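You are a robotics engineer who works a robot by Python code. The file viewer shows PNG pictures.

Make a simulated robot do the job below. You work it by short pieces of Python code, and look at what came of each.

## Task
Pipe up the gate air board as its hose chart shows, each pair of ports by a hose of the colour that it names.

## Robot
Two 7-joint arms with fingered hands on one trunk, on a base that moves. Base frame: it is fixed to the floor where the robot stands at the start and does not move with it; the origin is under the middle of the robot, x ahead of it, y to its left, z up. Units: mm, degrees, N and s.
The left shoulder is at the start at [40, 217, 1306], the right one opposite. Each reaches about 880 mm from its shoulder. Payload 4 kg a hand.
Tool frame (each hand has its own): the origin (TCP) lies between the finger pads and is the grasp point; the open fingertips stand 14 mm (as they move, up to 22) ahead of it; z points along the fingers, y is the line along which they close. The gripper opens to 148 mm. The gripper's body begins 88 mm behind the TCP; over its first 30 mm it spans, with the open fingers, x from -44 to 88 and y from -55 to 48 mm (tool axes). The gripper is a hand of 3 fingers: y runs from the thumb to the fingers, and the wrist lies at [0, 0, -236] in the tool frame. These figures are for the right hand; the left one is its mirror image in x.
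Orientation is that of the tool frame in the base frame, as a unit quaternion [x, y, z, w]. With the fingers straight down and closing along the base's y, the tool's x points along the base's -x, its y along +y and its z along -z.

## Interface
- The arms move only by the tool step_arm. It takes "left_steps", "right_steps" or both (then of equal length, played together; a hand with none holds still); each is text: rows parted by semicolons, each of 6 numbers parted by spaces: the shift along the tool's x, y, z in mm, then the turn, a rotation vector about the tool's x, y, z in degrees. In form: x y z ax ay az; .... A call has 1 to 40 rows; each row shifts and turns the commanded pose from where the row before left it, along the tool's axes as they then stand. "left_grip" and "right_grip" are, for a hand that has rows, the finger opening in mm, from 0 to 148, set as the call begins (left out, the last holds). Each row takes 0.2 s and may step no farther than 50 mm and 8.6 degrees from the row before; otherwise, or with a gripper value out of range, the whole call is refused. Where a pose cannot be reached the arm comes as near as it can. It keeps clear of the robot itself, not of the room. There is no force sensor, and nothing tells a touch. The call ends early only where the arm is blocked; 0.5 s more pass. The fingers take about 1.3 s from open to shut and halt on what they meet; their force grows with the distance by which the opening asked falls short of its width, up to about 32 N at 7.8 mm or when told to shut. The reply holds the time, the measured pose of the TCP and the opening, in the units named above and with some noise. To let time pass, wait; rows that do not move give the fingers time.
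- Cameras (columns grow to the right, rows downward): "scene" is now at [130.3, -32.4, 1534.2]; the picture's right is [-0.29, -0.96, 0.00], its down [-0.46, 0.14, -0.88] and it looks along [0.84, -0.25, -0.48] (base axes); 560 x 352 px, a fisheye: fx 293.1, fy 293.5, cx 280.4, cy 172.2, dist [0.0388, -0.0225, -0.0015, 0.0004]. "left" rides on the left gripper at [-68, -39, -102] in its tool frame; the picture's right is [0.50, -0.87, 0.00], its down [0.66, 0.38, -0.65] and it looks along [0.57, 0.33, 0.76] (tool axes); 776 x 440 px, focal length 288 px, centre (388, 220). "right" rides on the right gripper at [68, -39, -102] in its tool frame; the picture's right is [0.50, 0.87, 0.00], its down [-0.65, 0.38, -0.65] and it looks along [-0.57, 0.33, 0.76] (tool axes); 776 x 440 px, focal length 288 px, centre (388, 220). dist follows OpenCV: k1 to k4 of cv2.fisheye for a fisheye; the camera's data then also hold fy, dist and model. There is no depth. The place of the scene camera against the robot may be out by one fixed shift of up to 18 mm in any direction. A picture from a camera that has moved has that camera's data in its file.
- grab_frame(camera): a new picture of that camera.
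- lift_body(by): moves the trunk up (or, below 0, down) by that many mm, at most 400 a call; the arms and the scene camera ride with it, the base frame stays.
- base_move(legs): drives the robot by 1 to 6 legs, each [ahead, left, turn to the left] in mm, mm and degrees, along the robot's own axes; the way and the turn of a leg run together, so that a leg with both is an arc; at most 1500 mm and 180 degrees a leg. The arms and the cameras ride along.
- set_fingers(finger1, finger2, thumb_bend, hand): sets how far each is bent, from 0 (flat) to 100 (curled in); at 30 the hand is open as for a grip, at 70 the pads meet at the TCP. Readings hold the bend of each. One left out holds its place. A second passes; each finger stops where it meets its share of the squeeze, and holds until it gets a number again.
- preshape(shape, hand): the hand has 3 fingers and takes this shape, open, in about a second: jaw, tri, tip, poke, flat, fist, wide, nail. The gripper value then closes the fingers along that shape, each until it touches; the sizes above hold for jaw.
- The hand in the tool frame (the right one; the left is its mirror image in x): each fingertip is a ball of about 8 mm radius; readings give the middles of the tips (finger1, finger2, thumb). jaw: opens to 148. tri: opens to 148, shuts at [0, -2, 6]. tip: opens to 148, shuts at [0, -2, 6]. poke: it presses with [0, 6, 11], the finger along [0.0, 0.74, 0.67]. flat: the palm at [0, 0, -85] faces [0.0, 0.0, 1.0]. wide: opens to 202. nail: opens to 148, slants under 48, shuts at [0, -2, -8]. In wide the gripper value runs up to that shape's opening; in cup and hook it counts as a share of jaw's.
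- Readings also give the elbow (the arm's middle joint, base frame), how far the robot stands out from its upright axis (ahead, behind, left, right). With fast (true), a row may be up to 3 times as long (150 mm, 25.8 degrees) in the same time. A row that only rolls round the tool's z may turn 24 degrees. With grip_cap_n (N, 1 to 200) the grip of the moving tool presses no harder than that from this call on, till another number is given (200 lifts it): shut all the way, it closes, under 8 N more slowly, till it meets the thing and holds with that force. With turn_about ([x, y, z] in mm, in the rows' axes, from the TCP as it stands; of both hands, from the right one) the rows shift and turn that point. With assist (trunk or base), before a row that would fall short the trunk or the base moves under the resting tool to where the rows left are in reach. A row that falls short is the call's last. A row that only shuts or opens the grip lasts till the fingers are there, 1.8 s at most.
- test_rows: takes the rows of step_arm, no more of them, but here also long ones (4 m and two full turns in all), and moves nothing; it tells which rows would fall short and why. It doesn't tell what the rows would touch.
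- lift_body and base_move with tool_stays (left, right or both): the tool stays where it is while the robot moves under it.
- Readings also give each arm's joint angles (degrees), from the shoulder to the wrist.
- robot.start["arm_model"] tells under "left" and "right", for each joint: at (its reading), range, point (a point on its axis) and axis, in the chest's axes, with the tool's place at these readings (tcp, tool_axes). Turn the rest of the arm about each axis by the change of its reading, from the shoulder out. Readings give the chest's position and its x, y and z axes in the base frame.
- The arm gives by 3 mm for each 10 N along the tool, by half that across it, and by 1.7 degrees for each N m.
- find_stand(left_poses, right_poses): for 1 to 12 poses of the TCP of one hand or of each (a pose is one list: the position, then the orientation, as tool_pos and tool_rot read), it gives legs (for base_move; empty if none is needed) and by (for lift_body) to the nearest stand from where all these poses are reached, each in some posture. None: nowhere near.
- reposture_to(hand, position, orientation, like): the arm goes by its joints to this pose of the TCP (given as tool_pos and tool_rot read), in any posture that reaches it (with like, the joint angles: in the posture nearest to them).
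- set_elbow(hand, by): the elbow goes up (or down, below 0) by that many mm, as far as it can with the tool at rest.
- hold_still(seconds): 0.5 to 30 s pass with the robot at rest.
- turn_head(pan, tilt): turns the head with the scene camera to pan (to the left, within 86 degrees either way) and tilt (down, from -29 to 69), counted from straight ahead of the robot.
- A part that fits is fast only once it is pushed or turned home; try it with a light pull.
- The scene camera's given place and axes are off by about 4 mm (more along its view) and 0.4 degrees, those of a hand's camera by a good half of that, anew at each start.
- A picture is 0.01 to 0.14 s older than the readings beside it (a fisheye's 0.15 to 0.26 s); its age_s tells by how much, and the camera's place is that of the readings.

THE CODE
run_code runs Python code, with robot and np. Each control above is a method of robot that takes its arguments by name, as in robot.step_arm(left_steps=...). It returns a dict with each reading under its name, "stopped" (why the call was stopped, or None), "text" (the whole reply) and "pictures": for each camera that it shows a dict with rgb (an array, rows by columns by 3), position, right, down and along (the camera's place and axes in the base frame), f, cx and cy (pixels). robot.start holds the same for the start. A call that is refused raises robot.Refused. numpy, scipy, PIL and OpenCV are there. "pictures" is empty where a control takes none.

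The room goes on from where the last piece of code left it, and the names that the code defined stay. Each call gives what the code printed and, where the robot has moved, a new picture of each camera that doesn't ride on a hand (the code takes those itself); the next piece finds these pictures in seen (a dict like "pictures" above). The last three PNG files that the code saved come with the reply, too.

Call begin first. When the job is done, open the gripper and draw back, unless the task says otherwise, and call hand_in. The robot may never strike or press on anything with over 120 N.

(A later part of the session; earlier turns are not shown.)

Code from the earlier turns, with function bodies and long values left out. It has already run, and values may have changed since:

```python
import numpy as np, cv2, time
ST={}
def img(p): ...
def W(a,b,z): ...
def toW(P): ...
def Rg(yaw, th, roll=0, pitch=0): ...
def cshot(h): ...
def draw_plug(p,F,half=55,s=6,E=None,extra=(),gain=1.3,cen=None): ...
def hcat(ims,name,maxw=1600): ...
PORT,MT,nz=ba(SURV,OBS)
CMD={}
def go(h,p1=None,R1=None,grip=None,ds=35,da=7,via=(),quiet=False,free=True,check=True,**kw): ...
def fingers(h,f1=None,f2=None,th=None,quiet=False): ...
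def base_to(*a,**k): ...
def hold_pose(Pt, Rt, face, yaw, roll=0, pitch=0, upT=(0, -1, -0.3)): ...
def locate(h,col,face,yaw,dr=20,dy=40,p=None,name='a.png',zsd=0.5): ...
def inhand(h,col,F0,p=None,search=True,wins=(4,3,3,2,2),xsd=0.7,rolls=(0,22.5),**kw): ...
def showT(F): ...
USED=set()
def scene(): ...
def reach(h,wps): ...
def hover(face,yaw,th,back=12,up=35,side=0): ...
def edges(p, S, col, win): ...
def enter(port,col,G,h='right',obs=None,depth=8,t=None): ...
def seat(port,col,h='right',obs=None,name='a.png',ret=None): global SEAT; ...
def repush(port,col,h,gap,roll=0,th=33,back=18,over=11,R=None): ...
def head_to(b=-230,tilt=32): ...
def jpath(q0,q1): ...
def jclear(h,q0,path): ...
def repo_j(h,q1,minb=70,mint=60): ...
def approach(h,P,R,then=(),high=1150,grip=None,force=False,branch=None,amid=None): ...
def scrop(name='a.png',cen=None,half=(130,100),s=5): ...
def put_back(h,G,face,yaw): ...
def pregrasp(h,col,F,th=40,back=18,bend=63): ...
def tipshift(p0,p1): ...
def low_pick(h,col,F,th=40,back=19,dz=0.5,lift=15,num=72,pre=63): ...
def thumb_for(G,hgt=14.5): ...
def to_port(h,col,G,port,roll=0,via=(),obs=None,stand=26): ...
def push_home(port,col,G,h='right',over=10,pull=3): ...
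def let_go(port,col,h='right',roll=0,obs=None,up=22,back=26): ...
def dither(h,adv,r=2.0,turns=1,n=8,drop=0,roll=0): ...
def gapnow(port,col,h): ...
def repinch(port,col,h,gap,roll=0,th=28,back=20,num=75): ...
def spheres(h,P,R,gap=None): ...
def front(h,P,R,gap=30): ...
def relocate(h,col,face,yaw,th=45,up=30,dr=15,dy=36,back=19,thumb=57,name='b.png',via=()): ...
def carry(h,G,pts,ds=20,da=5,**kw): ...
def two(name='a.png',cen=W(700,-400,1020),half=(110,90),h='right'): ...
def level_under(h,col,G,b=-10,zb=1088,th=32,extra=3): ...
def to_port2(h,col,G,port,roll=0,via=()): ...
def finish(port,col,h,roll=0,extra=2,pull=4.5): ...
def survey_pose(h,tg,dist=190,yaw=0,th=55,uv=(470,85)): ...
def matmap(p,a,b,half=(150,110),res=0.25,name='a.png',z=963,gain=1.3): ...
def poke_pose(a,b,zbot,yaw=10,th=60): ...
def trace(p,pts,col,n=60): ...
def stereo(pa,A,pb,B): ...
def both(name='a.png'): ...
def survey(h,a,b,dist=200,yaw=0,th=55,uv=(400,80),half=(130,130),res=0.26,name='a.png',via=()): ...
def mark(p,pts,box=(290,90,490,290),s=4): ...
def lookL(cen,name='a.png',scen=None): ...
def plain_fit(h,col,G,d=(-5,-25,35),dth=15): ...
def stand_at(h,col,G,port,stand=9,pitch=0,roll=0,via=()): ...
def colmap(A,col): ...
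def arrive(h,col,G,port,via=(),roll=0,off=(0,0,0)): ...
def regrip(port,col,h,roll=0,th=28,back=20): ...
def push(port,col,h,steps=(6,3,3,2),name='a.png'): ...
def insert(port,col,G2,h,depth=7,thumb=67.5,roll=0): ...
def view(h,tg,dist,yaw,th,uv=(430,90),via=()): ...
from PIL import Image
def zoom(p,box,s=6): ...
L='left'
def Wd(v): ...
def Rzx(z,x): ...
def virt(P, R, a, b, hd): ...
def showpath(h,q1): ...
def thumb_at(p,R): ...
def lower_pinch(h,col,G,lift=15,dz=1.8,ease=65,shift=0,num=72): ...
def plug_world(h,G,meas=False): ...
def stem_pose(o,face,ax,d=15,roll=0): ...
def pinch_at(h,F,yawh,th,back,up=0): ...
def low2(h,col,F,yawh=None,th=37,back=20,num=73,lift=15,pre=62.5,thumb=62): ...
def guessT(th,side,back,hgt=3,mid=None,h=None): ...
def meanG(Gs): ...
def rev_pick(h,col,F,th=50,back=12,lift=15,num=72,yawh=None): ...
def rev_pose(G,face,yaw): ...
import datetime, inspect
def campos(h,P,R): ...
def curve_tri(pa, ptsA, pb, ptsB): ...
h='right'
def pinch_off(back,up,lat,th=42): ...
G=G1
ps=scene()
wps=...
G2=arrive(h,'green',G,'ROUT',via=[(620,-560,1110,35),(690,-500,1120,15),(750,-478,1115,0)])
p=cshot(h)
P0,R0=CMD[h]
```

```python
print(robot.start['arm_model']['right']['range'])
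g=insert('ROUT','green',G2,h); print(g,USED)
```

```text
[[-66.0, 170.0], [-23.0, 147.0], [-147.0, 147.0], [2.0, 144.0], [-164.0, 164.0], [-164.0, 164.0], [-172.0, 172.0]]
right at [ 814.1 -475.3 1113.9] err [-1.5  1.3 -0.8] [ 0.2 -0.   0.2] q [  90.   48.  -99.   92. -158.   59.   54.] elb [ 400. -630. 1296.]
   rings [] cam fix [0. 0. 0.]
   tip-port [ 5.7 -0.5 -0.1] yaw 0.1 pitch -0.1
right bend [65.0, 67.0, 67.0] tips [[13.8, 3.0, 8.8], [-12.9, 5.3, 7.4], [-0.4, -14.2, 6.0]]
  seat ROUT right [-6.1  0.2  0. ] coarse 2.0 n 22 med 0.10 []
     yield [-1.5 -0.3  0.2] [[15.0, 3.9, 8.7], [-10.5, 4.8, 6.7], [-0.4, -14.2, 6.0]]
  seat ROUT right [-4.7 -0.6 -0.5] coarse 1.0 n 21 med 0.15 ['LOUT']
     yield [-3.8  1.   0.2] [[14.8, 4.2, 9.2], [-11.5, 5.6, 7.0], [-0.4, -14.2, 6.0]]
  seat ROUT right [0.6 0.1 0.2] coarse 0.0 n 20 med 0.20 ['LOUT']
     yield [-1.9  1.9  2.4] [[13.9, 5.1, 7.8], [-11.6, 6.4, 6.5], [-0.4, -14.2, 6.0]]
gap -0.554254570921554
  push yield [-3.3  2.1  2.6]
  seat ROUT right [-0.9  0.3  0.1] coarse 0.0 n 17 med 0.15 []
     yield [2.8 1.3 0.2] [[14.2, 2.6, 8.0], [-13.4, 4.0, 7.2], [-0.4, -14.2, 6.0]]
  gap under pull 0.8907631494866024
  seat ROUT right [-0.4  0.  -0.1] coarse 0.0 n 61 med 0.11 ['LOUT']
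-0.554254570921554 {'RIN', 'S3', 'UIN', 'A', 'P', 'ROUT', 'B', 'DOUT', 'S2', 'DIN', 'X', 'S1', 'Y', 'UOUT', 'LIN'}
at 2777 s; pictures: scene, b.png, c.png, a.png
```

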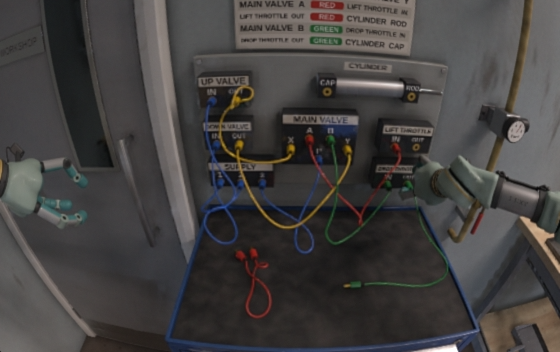

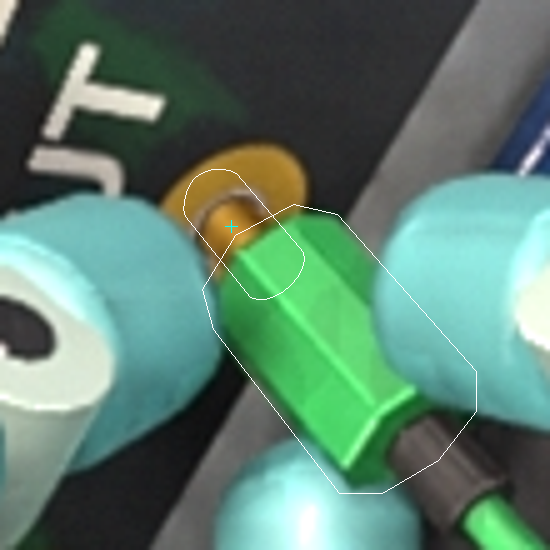

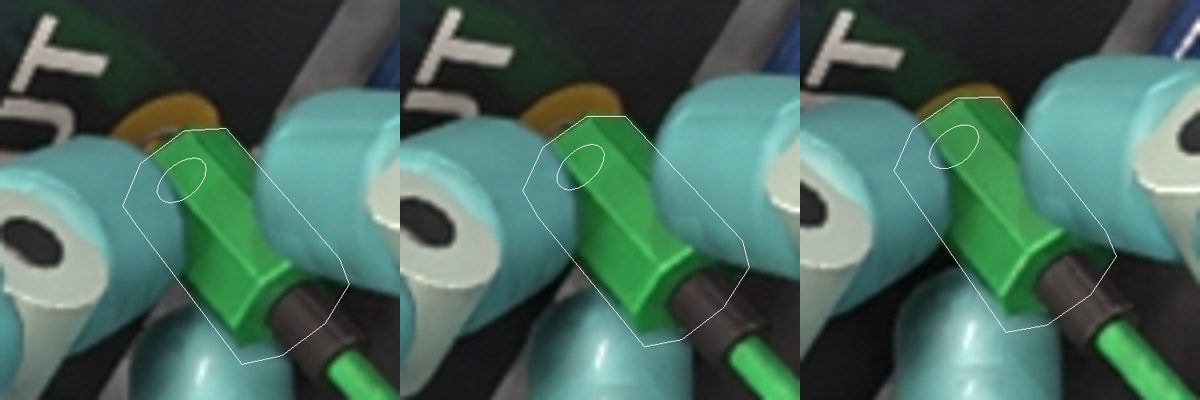

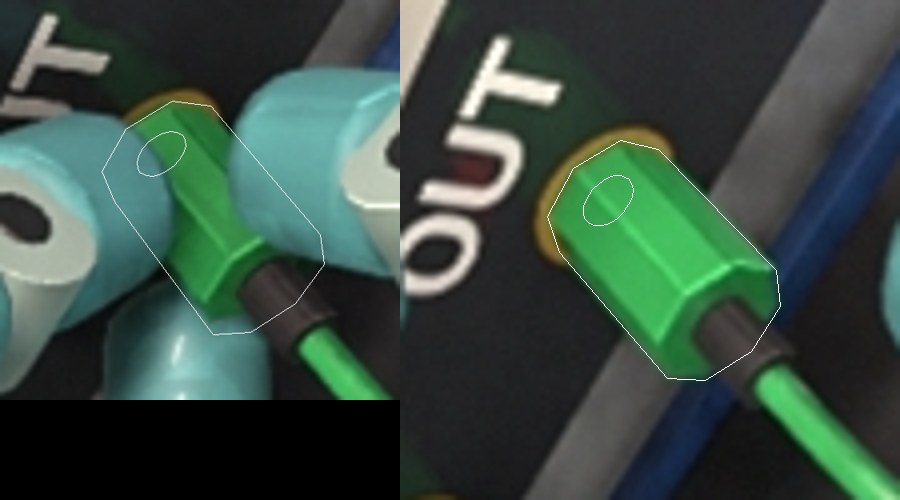

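```python
P0=CMD[h][0].copy(); R0=CMD[h][1].copy()
go(h,P0+W(-60,-5,30),Rg(8,38),ds=12)
go(h,W(610,-490,1140),Rg(45,42),ds=25)
ps=scene(); matmap(ps,680,-380,half=(200,160),res=0.4,name='b.png')
```

```text
right at [ 738.9 -483.7 1166.2] err [ 0.3 -0.9 -0.3] [ 0.  -0.4 -0.1] q [  99.   62.  -99.  107. -141.   57.   38.] elb [ 332. -687. 1322.]
right at [ 610.7 -491.5 1139. ] err [ 0.7 -1.5 -1. ] [-0.   0.1  0. ] q [  97.   80. -100.  110.  -86.   48.  -34.] elb [ 233. -731. 1312.]
at 2781 s; pictures: scene, b.png
```

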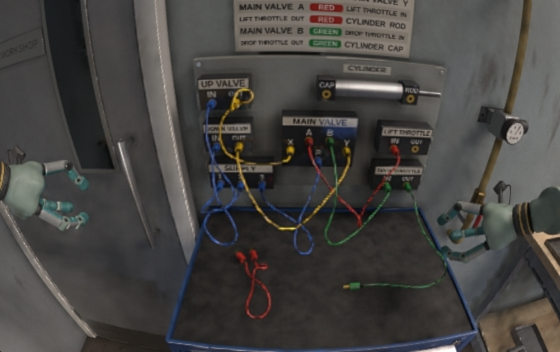

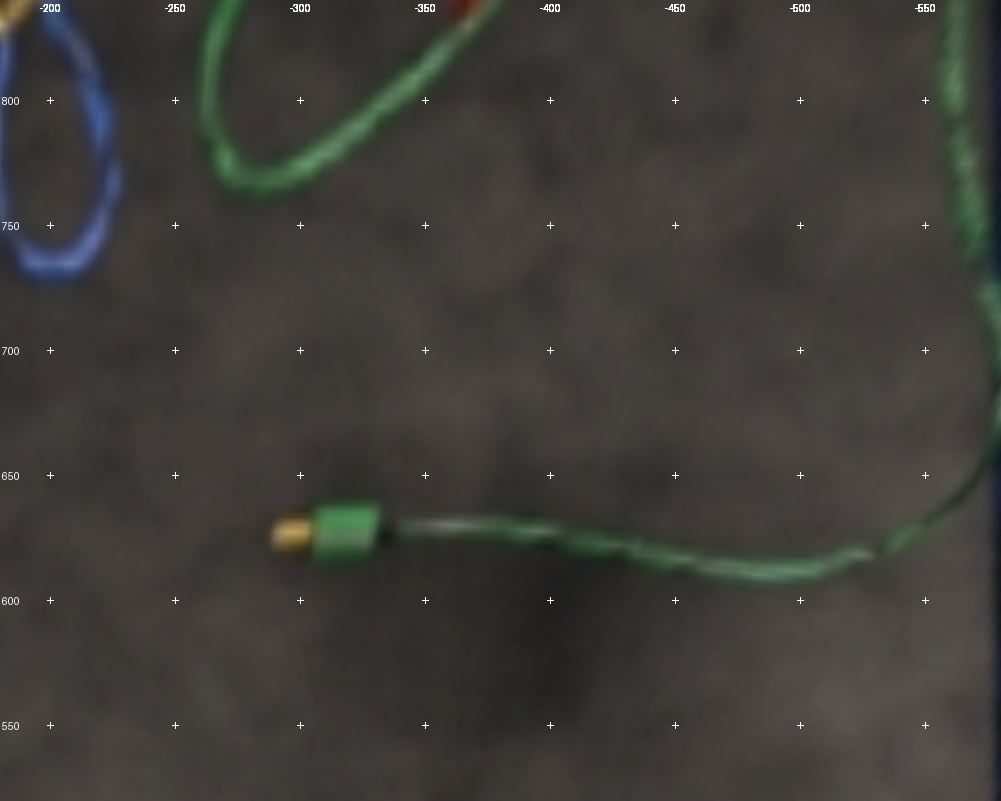

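```python
fingers(h,58,58,57,quiet=True)
P,R=hover(W(625,-304,968),84,38,19,22,side=-8)
print(toW(P),campos(h,P,R))
go(h,P,R,via=[(W(580,-420,1070),Rg(68,40)),(W(600,-350,1020),Rg(80,38))],ds=20,da=6)
F=locate(h,'green',W(625,-304,968),94,dr=15,dy=24,name=None)
hcat([img(F['pic']).resize((1100,624),Image.BICUBIC),draw_plug(F['pic'],F,60,4,F['E'][0])],'a.png')
ps=scene(); zoom(ps,(320,170,460,320),6).save('s.png')
```

```text
[ 631.2 -321.4 1002.8] [ 693.  -384.6 1096.3]
right at [ 630.7 -321.1 1003.1] err [-0.5  0.3  0.3] [-0.1  0.3  0.2] q [ 77.  51. -98.  86. -57.  53. -91.] elb [ 382. -642. 1241.]
score 1.54 face [ 625.8 -301.3  968.1] yaw 91.8 pitch 0.2 n 84 25 med 0.12 inl 0.99 sd [0.1 0.1 0.2 1.6 0.4 0.2]
at 2785 s; pictures: scene, a.png, s.png
```

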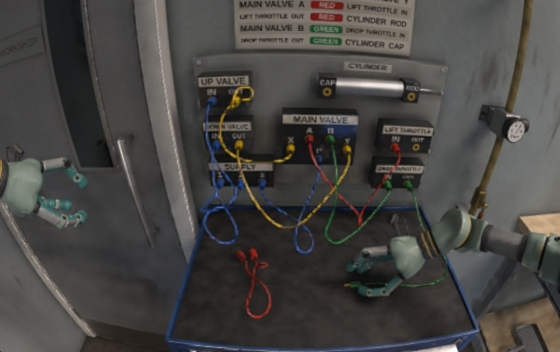

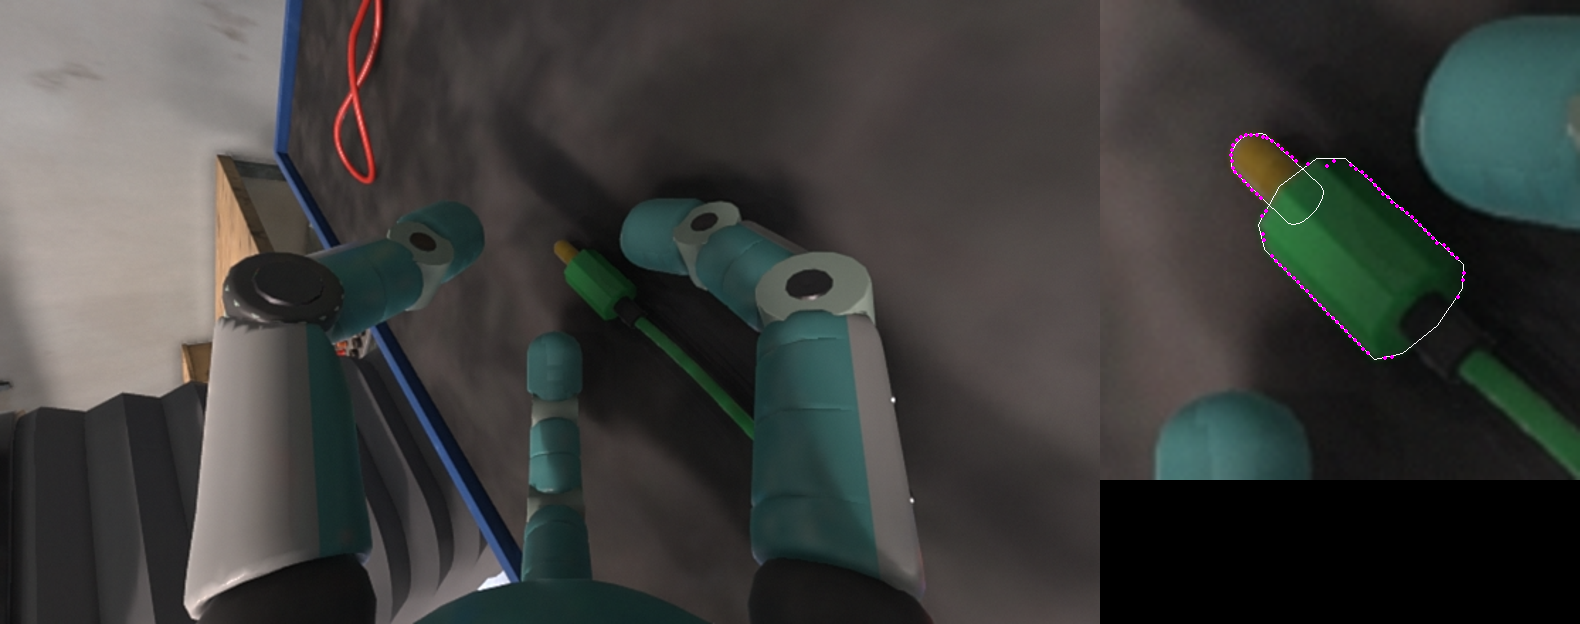

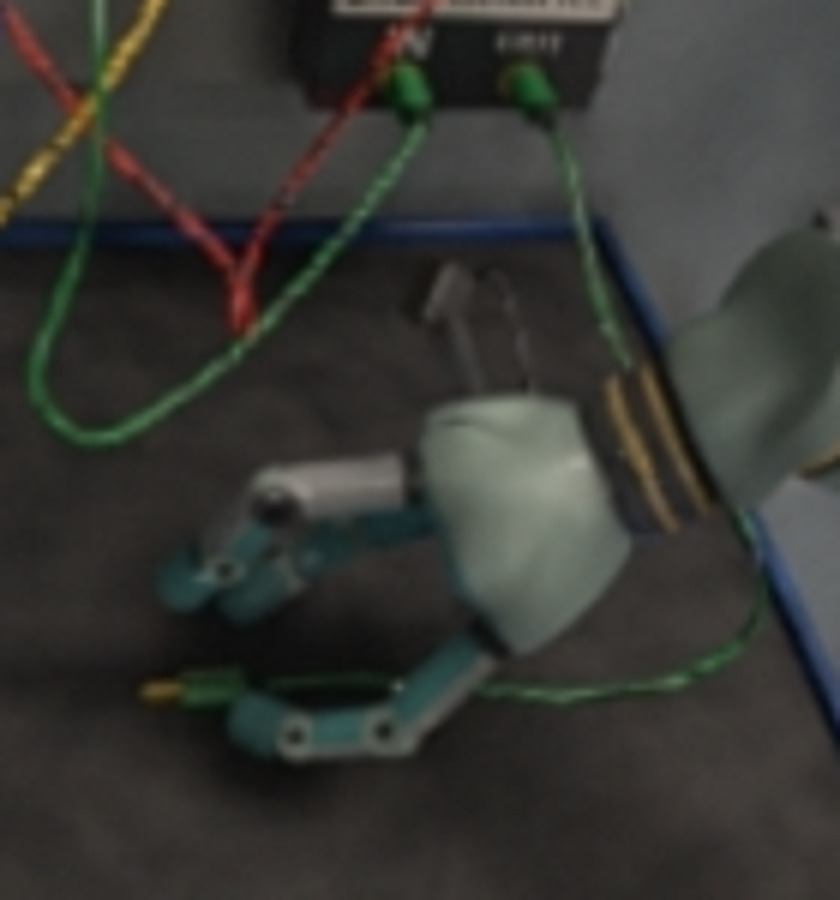

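```python
G=low2(h,'green',F,yawh=88,back=19,th=36)
pts=[(615,-330,1050,75),(615,-340,1150,50),(640,-310,1260,25),(700,-270,1330,8),(760,-242,1346,0)]
wps=[hold_pose(G['Pt'],G['Rt'],W(*p[:3]),p[3]) for p in pts]+[hold_pose(G['Pt'],G['Rt'],PORT['CAP']+W(-40,0,0),0),hold_pose(G['Pt'],G['Rt'],PORT['CAP']+W(10,0,0),0)]
print(reach(h,wps)[:400])
```

```text
score 1.54 face [ 624.5 -301.3  968. ] yaw 91.5 pitch 0.1 n 71 27 med 0.09 inl 1.00 sd [0.1 0.1 0.2 1.4 0.4 0.3]
score 1.51 face [ 625.8 -302.9  967.8] yaw 91.8 pitch -0.2 n 75 26 med 0.11 inl 0.97 sd [0.1 0.1 0.1 1.1 0.3 0.3]
right at [ 626.9 -320.9  981.6] err [0.5 0.3 1.9] [-0.  -0.2  0.2] q [  73.   49.  -96.   81.  -55.   58. -102.] elb [ 383. -635. 1220.]
right bend [67.0, 67.0, 56.0] tips [[13.8, 2.0, 7.0], [-12.9, 2.8, 7.1], [-0.1, -34.2, 5.6]]
   in tool: face [-1.2 -7.6 22.9] tip [ -1.8 -15.9  34.2] theta 36.4 side -2.3 pinch [-19.1  -0.2   0.9] n 40 16 med 0.13 sd [0.3 0.3 0.4 1.7 0.6 0.4]
[[12.8, 3.4, 6.9], [-13.3, 2.7, 7.1], [0.3, -23.8, 6.7]]
every row is in reach
right fingertips at the last pose, as now bent (base frame): [[873.0, -66.0, 1347.0], [869.0, -39.0, 1346.0], [885.0, -50.0, 1368.0]]
at 2796 s; pictures: scene, b.png
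```

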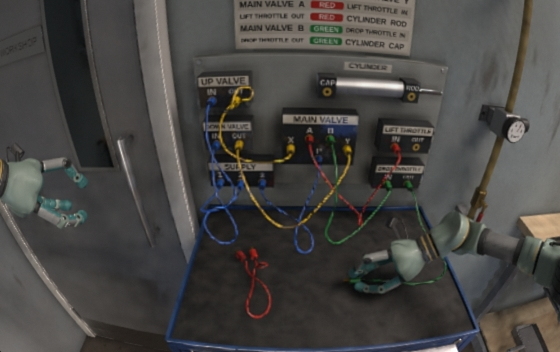

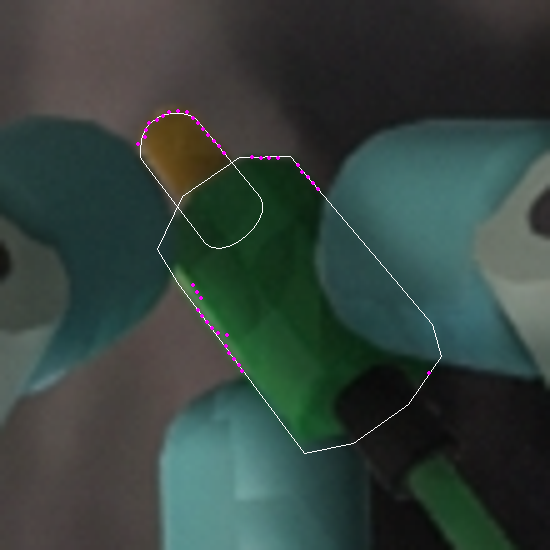

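```python
fingers(h,th=63.5,quiet=True)
carry(h,G,pts,ds=14,da=4)
fingers(h,th=61,quiet=True)
p,G1=inhand(h,'green',(G['Pt'],G['Rt']),dp=4,dx=0,dth=15,dsd=5); showT(G1); print(ST['right_fingertips'])
hcat([img(p).resize((1100,624),Image.BICUBIC),draw_plug(p,G1,55,4,G1['E'][0],gain=1.3)],'a.png')
```

```text
right at [ 737.7 -242.1 1351.4] err [ 0.7  0.1 -2.1] [-0.2 -0.1 -0.1] q [ 125.   22. -105.   97. -138.   88.   56.] elb [ 423. -487. 1497.]
   in tool: face [-0.9 -8.3 22.7] tip [ -1.2 -17.3  33.4] theta 40.2 side -1.2 pinch [-19.4  -0.3   1.5] n 45 19 med 0.15 sd [0.3 0.3 0.4 1.6 0.6 0.4]
[[12.8, 3.4, 6.9], [-13.3, 2.7, 7.1], [0.6, -24.8, 6.2]]
at 2807 s; pictures: scene, a.png
```

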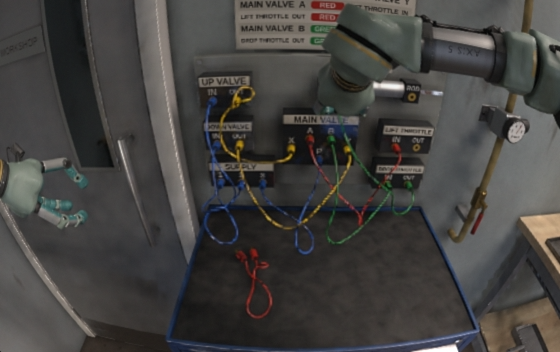

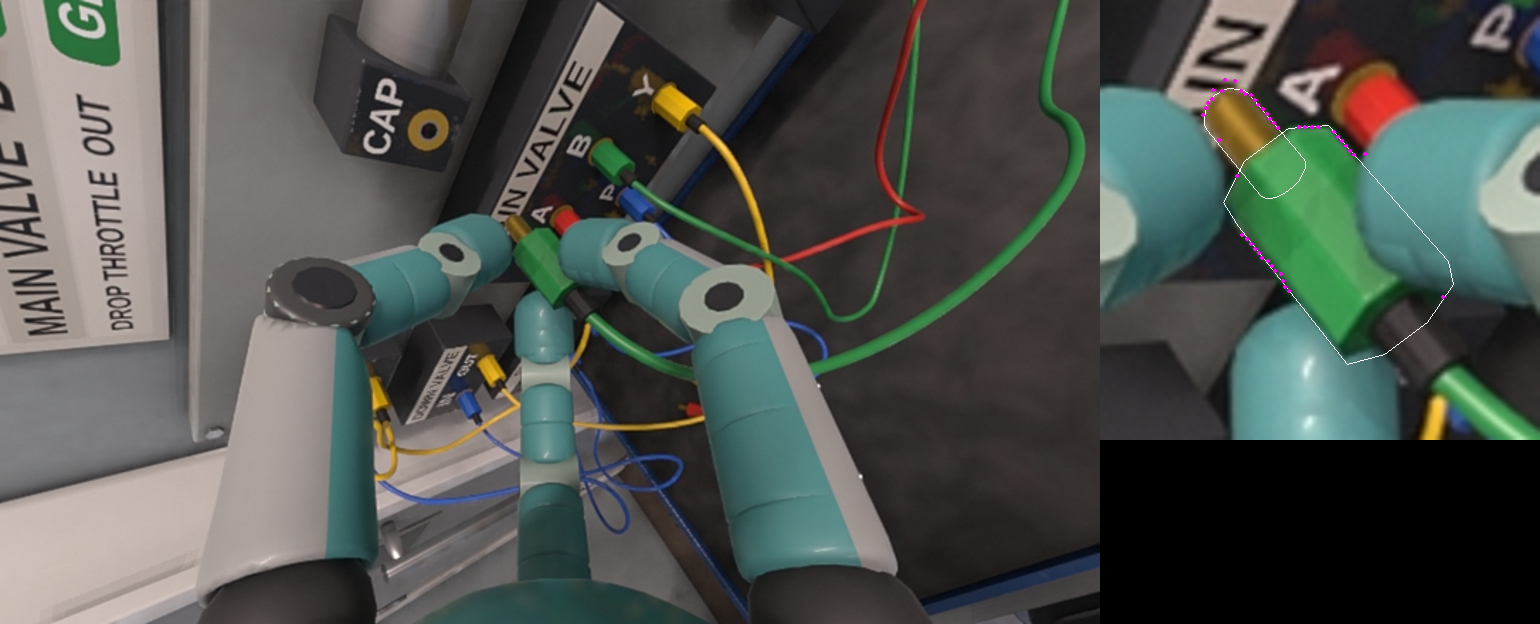

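```python
G2=arrive(h,'green',G1,'CAP')
fingers(h,th=63.5,quiet=True)
```

```text
right at [ 786.5 -237.9 1354.8] err [ 0.7 -0.8  0.7] [ 0.1 -0.1 -0. ] q [ 122.   18. -103.   81. -130.   84.   45.] elb [ 442. -464. 1484.]
   in tool: face [-0.3 -8.9 21.6] tip [ -0.4 -18.   32.3] theta 40.6 side -0.3 pinch [-18.9  -0.    0.5] n 47 17 med 0.14 sd [0.3 0.3 0.5 2.5 0.8 0.5]
[[12.8, 3.4, 6.9], [-13.3, 2.7, 7.1], [0.6, -24.8, 6.2]]
right at [ 803.6 -237.5 1354. ] err [ 0.3 -0.6  0.9] [ 0.1  0.1 -0.1] q [ 120.   17. -102.   76. -129.   82.   41.] elb [ 444. -456. 1473.]
   rings [('CAP', 9.71, 40)] cam fix [ 0.6 -0.2  0.5]
   tip-port [-7.9 -0.2  0.2] yaw -0.1 pitch 0.0
at 2811 s; pictures: scene, a.png
```

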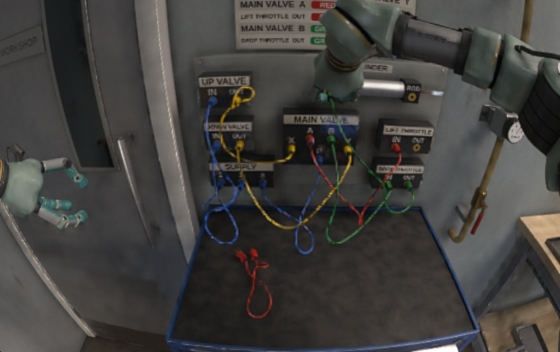

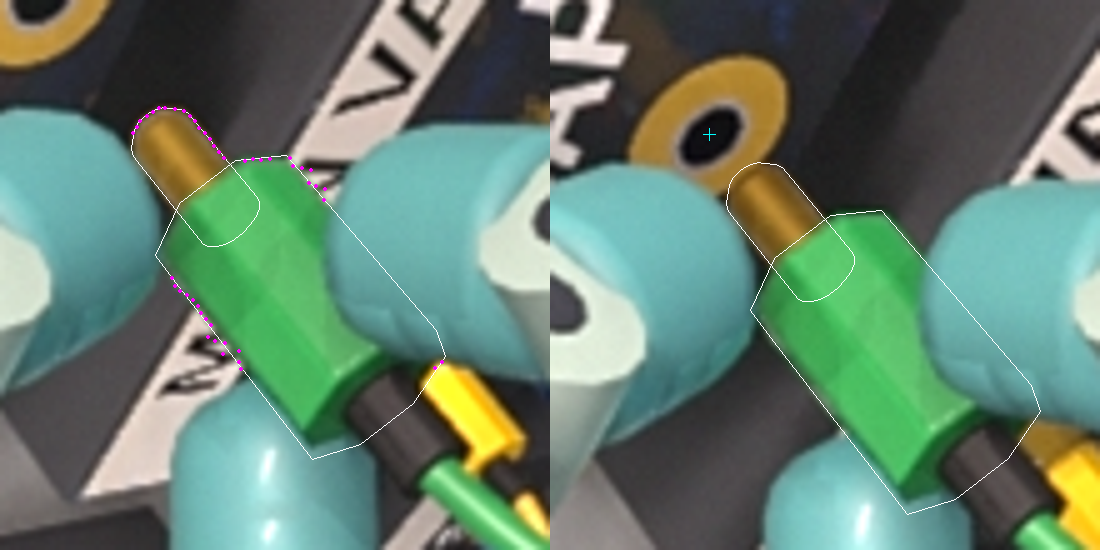

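```python
g=insert('CAP','green',G2,h); print(g,USED)
```

```text
right at [ 816.5 -237.3 1354.4] err [-1.8 -0.4  1.3] [ 0.1  0.1 -0.1] q [ 119.   16. -102.   72. -128.   80.   38.] elb [ 451. -449. 1470.]
   rings [] cam fix [0. 0. 0.]
   tip-port [ 4.1  2.1 -0.1] yaw -0.1 pitch -0.0
right bend [67.0, 66.0, 67.0] tips [[13.1, 3.8, 7.3], [-13.9, 4.2, 6.4], [0.8, -13.5, 6.0]]
  seat CAP right [-6.  -0.4 -0.3] coarse 4.0 n 17 med 0.16 []
     yield [-1.9  0.1  0.5] [[13.1, 3.8, 7.3], [-12.4, 4.1, 8.4], [0.8, -13.5, 6.0]]
  seat CAP right [-7.  -0.2 -0.2] coarse 6.0 n 17 med 0.07 []
     yield [-3.6 -1.   2.6] [[13.1, 5.2, 7.1], [-13.2, 4.2, 7.7], [0.8, -13.5, 6.0]]
  seat CAP right [-2.4  0.3  0.1] coarse 1.0 n 19 med 0.25 []
     yield [-4.7 -0.7  1.1] [[13.1, 5.2, 7.1], [-13.2, 4.2, 7.7], [0.8, -13.5, 6.0]]
gap 2.402813802257262
  seat CAP right [-1.4  0.7  0.3] coarse 0.0 n 73 med 0.10 []
     yield [-0.3 -0.1 -1.5] [[20.9, 12.1, 6.4], [-20.9, 11.9, 5.5], [0.1, -24.2, 8.0]]
free gap 1.3511831036412594
right bend [67.0, 67.0, 66.0] tips [[12.6, 4.1, 5.6], [-13.6, 4.1, 5.7], [-0.3, -17.3, 5.6]]
  seat CAP right [-1.4  0.  -0.2] coarse 0.0 n 24 med 0.28 []
     yield [-2.2 -1.8  0.5] [[13.5, 6.3, 6.4], [-13.4, 5.9, 5.7], [0.2, -10.3, 5.1]]
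  seat CAP right [0.2 0.4 0.1] coarse 1.0 n 22 med 0.20 []
     yield [-4.2  0.1 -0.3] [[14.0, 7.5, 5.9], [-12.2, 7.3, 6.2], [0.1, -9.2, 3.7]]
gap -0.20449669170697904
  push yield [-5.6  0.1  2.1]
  seat CAP right [-1.2  0.3  0.1] coarse 0.0 n 21 med 0.11 []
     yield [ 4.1 -0.8  0.1] [[13.5, 5.0, 5.6], [-12.6, 5.0, 4.3], [-0.4, -10.9, 5.0]]
  gap under pull 1.2033849538232533
  seat CAP right [-0.5  0.1 -0.1] coarse 0.0 n 60 med 0.09 []
-0.20449669170697904 {'RIN', 'S3', 'UIN', 'A', 'P', 'ROUT', 'B', 'DOUT', 'S2', 'DIN', 'X', 'S1', 'Y', 'UOUT', 'CAP', 'LIN'}
at 2853 s; pictures: scene, b.png, c.png, a.png
```

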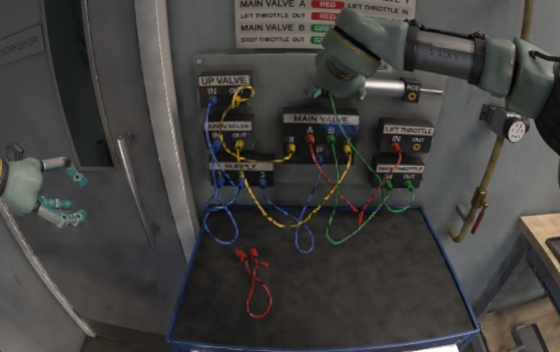

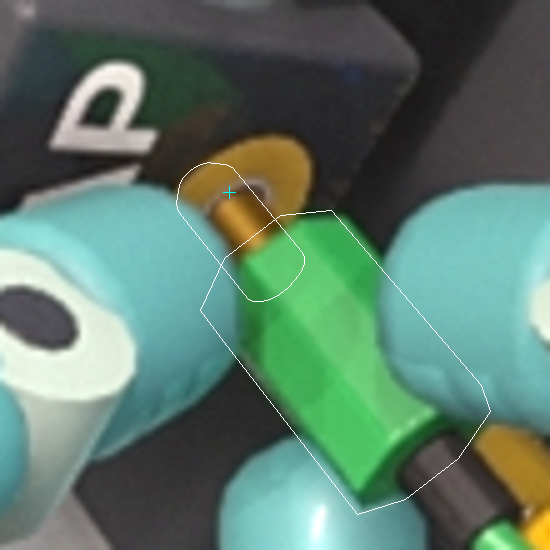

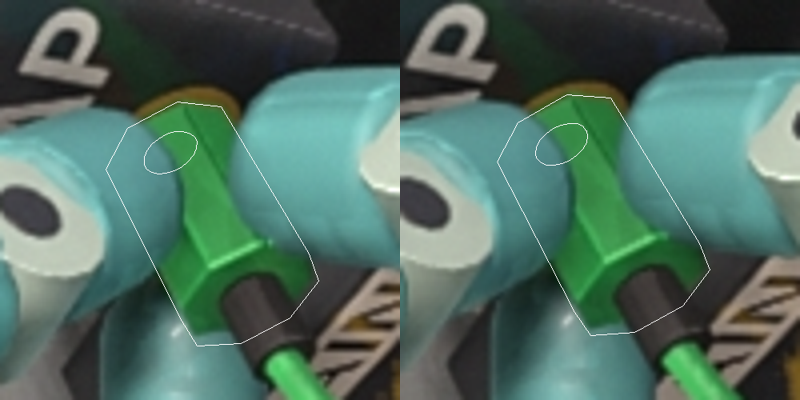

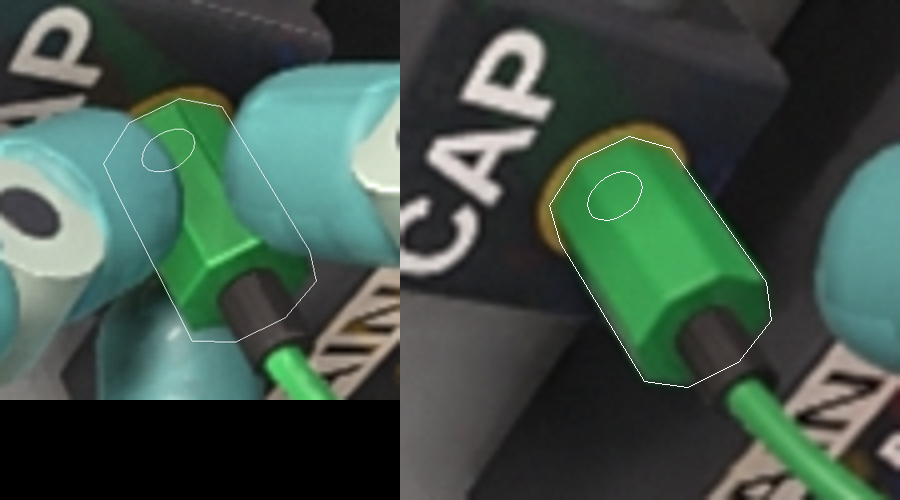

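```python
P0=CMD[h][0].copy(); R0=CMD[h][1].copy()
go(h,P0+W(-80,0,25),R0,ds=12)
go(h,W(600,-330,1340),Rg(30,42),ds=25)
go(h,W(560,-560,1200),Rg(55,42),ds=35)
ps=scene(); scrop('s.png',cen=W(740,-220,1080),half=(150,125),s=4)
matmap(ps,660,-70,half=(130,150),res=0.3,name='a.png')
```

```text
right at [ 721.8 -237.6 1399.8] err [ 0.6 -0.6 -0.9] [ 0.1 -0.2  0. ] q [ 129.   24. -104.  103. -142.   88.   60.] elb [ 406. -499. 1515.]
right at [ 601.3 -330.1 1339.3] err [ 1.3 -0.1 -0.7] [ 0.1 -0.2  0.1] q [ 127.   56.  -96.  123. -111.   73.   24.] elb [ 318. -662. 1442.]
right at [ 558.4 -560.4 1200.3] err [-1.6 -0.4  0.3] [-0.  -0.1  0.2] q [108.  87. -98. 101. -75.  75. -68.] elb [ 182. -742. 1313.]
at 2859 s; pictures: scene, s.png, a.png
```

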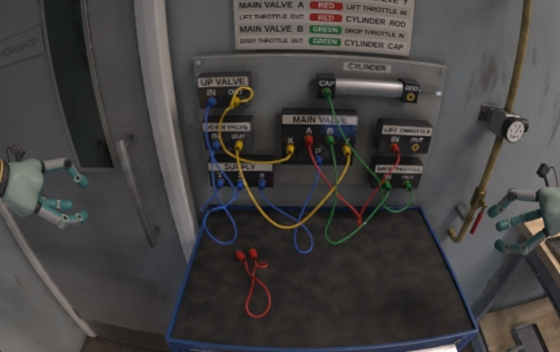

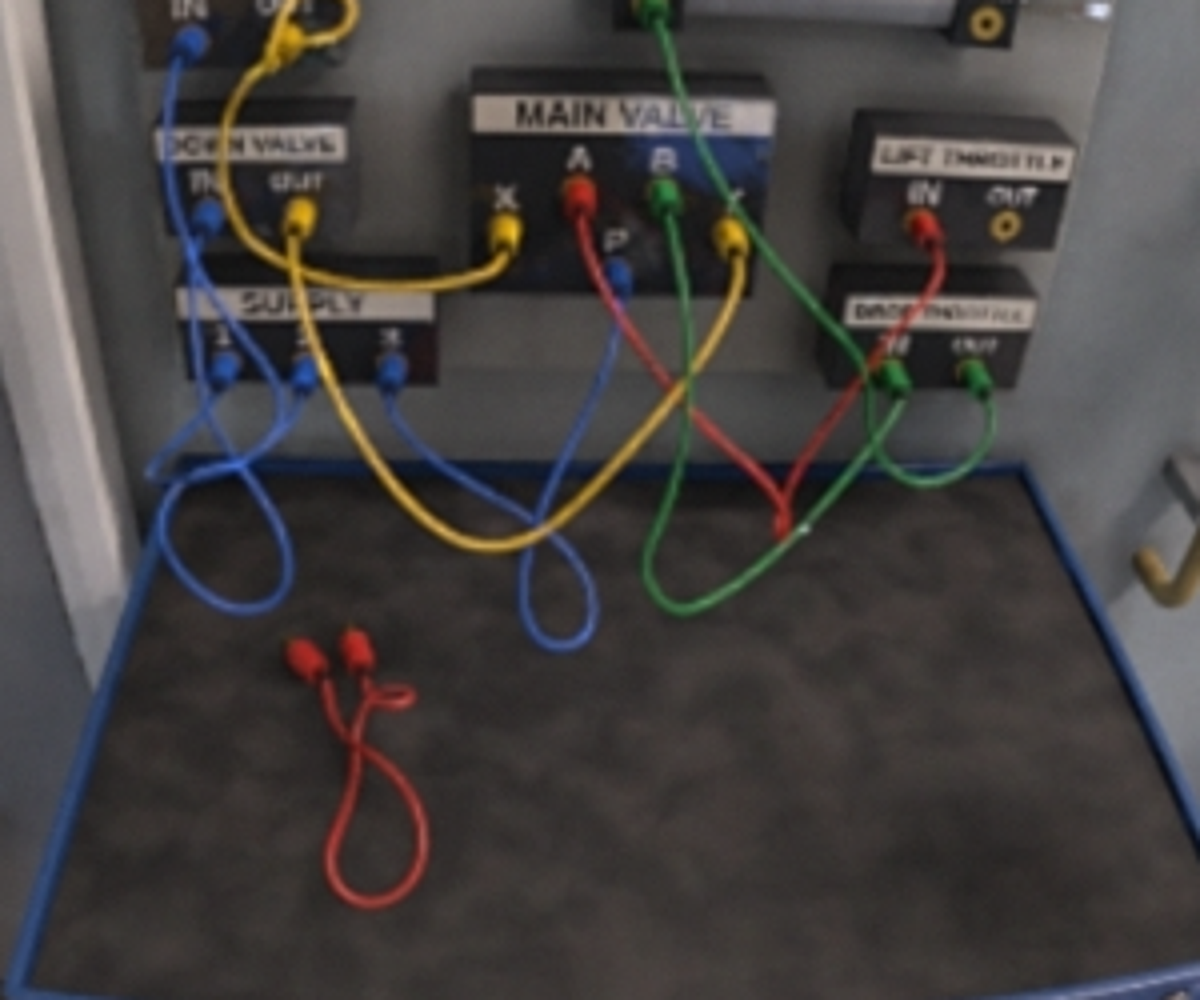

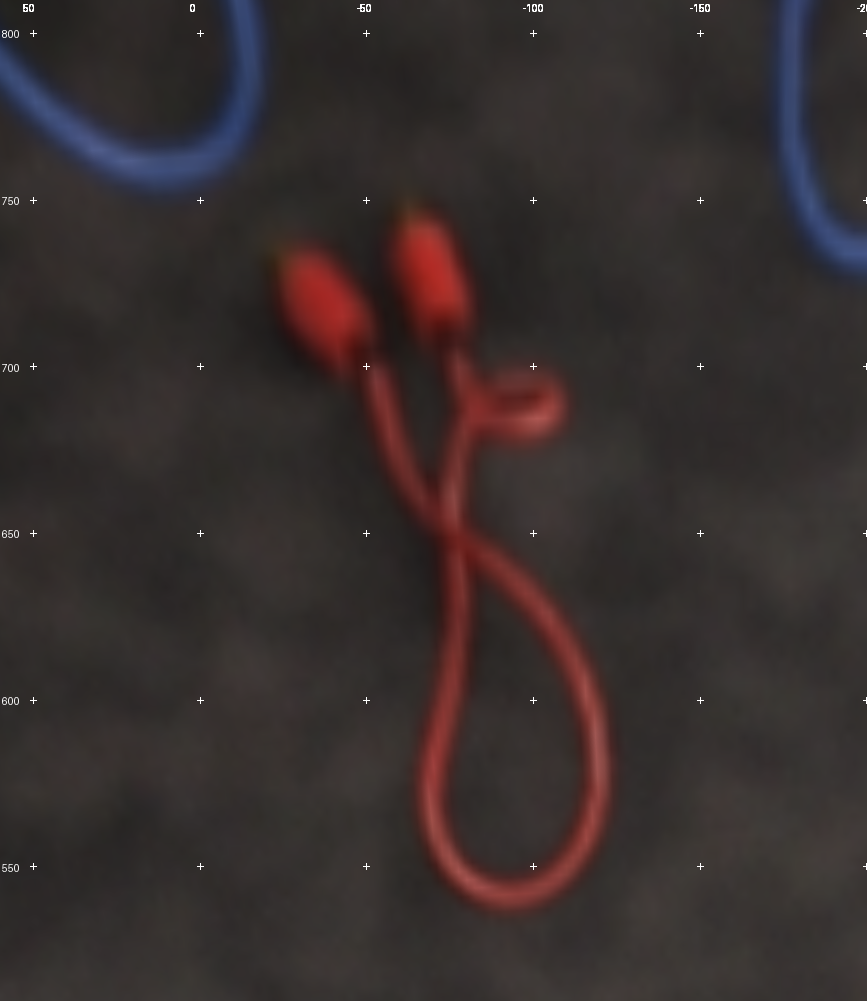

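```python
fingers(L,58,58,57,quiet=True)
go(L,W(590,20,1130),Rg(-18,42),via=[(W(560,120,1200),Rg(-25,45))],ds=25)
pl=cshot(L); img(pl).resize((1552,880),Image.BICUBIC).save('l.png')
ps=scene(); zoom(ps,(180,120,380,320),5).save('s.png')
```

```text
left at [ 589.5   18.8 1128.5] err [-0.5 -1.2 -1.5] [0.3 0.1 0.2] q [ 102.   56. -109.  140. -162.   77.   60.] elb [ 356.  343. 1341.]
at 2864 s; pictures: scene, l.png, s.png
```

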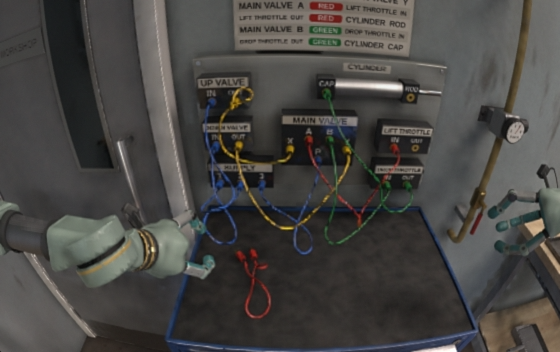

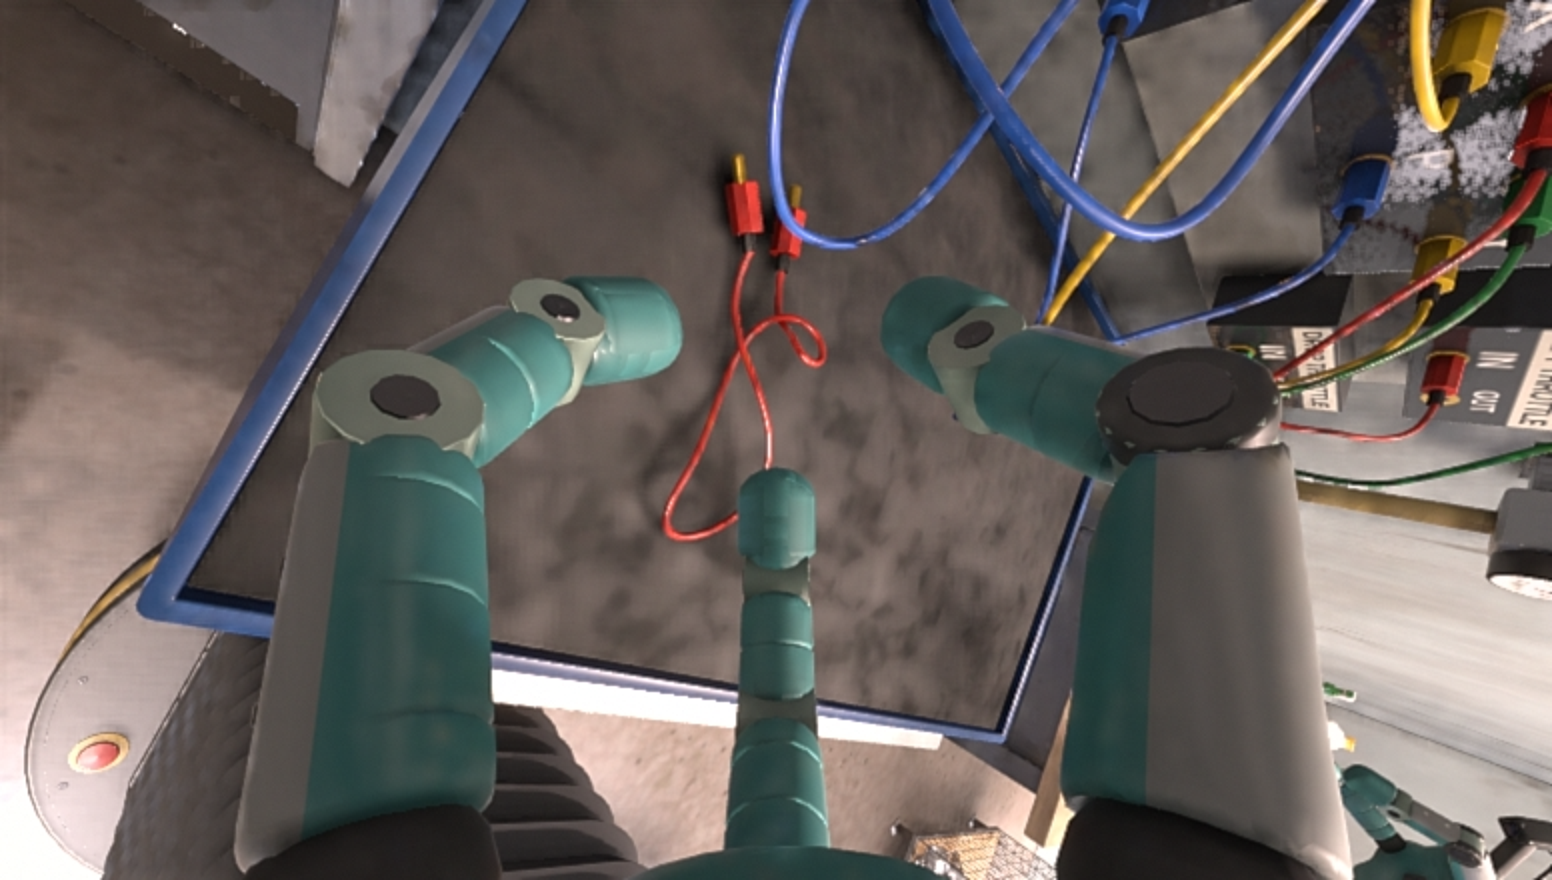

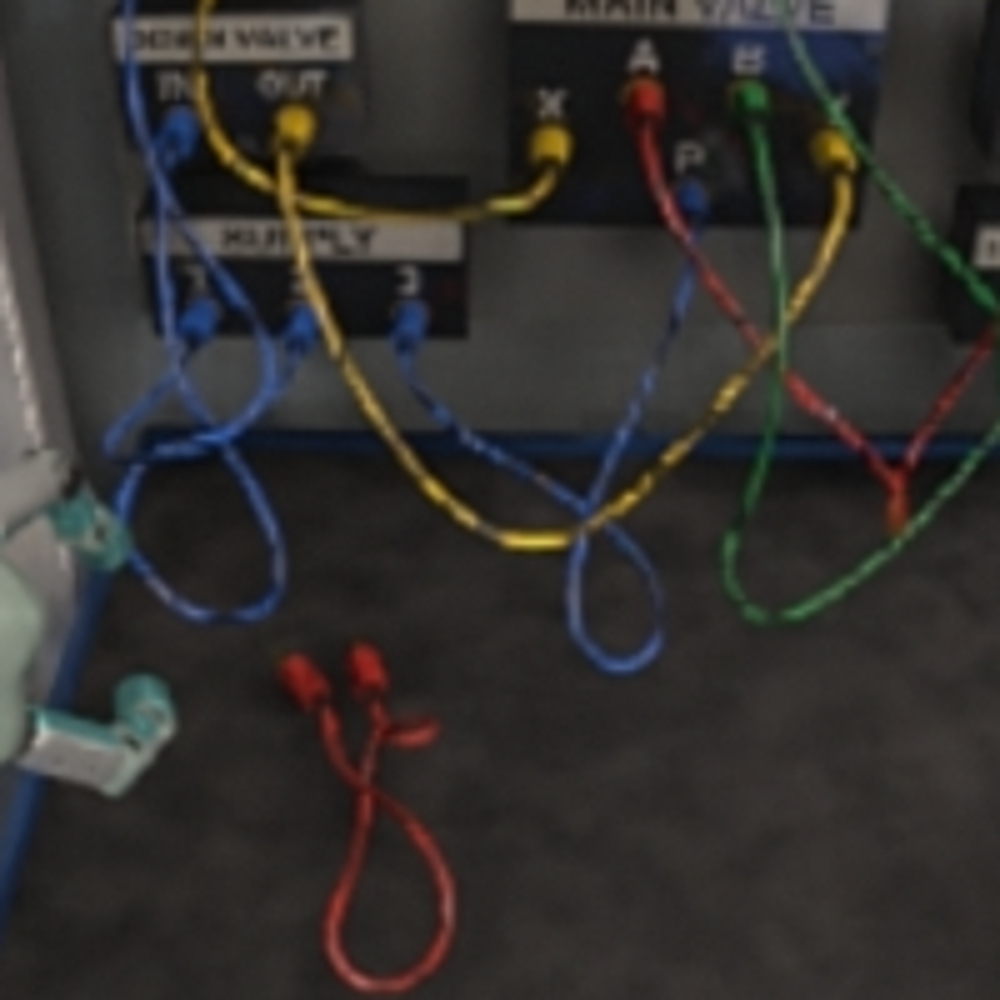

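```python
S5=lambda pts:[(180+x/5,120+y/5) for x,y in pts]
H2=lambda pts:[(x/2,y/2) for x,y in pts]
np.set_printoptions(precision=1,suppress=True)
print(stereo(pl,H2([(735,362),(700,450),(675,500),(667,525)]),ps,S5([(375,750),(365,810),(345,880),(330,940),(345,975),(385,990)])))
print(stereo(pl,H2([(690,537),(730,520),(769,455),(760,395),(737,310)]),ps,S5([(345,975),(385,990),(425,970),(450,910),(430,845),(385,800),(345,755),(328,715)])))
print('blue S2 loop'); print(stereo(pl,H2([(790,30),(775,150),(800,228),(850,243),(930,195),(1000,100)]),ps,S5([(220,440),(140,465),(120,520),(160,590),(225,618),(275,590),(270,520),(230,450),(190,400)])))
print('yellow'); print(stereo(pl,H2([(1300,20),(1200,130),(1110,235),(1055,310)]),ps,S5([(288,170),(300,260),(345,365),(420,480),(500,538),(570,538),(650,480)])))
F1=locate(L,'red',W(728,-28,968),40,dr=14,dy=24,p=pl,name='a.png')
F2=locate(L,'red',W(742,-65,968),12,dr=14,dy=24,p=pl,name='b.png')
```

```text
[[644.  -77.7 959.2   0.1]
 [589.6 -73.6 970.5   0.1]
 [560.3 -71.  972.6   0.1]
 [546.2 -80.8 961.2   0. ]]
[[ 544.6  -99.4  959.6    0. ]
 [ 562.2 -115.9  965.9    0.1]
 [ 604.3 -112.2  978.3    0.1]
 [ 631.6  -91.2  975.2    0. ]
 [ 672.7  -69.6  950.5    0.1]]
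blue S2 loop
[[ 704.1   33.1 1077.7    0.1]
 [ 716.9  -12.7 1015.7    0.1]
 [ 673.9  -16.3 1053.8    0. ]
 [ 645.7    4.3 1110.1    0. ]
 [ 698.9  -37.5 1089.8    0.1]
 [ 691.5   -2.1 1135.1    0. ]]
yellow
[[ 755.   -56.1 1179.     0.2]
 [ 735.7  -69.5 1157.9    0.2]
 [ 715.6  -90.8 1131.8    0.2]
 [ 699.2 -115.6 1108.     0.1]]
score 1.29 face [721.4 -29.6 968. ] yaw 42.4 pitch -0.0 n 48 20 med 0.20 inl 0.83 sd [0.2 0.2 0.2 1.5 0.5 0.8]
score 1.03 face [732.1 -63.8 968. ] yaw 19.1 pitch -0.0 n 33 16 med 0.12 inl 0.85 sd [0.2 0.2 0.2 1.6 0.5 0.7]
at 2864 s; pictures: a.png, b.png
```

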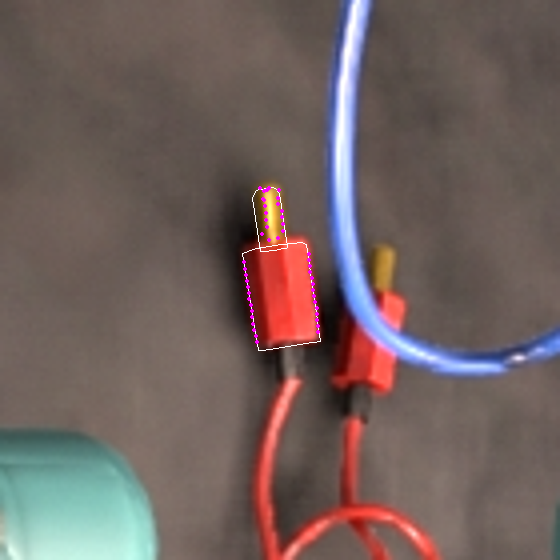

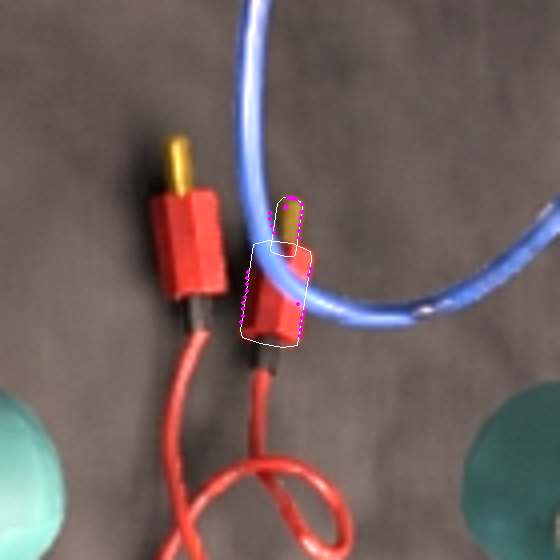

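```python
go(L,W(560,230,1250),Rg(-25,45),via=[(W(560,120,1200),Rg(-25,45))],ds=30)
fingers(h,58,58,50,quiet=True)
via=[(W(540,-380,1130),Rg(55,50)),(W(560,-200,1070),Rg(35,55))]
P,R=W(588,-108,1020),Rg(15,58)
print(reach(h,via+[(P,R),(W(596,-114,985),R),(W(540,-200,990),Rg(40,58)),(W(540,-380,990),Rg(70,55))])[:300])
go(h,P,R,via=via,ds=30,da=6)
pa=cshot(h); img(pa).resize((1552,880),Image.BICUBIC).save('r.png')
```

```text
left at [ 559.3  228.9 1250.7] err [-0.7 -1.1  0.7] [-0.1  0.2 -0.1] q [ 121.   88.  -98.  119. -105.   76.  -13.] elb [ 170.  415. 1324.]
every row is in reach
right fingertips at the last pose, as now bent (base frame): [[634.0, -270.0, 976.0], [578.0, -262.0, 976.0], [613.0, -216.0, 1011.0]]
right at [ 587.8 -107.5 1019.8] err [-0.2  0.5 -0.2] [ 0.1  0.3 -0.3] q [  90.   10. -106.  113. -156.   92.   70.] elb [ 495. -409. 1293.]
at 2873 s; pictures: scene, r.png
```

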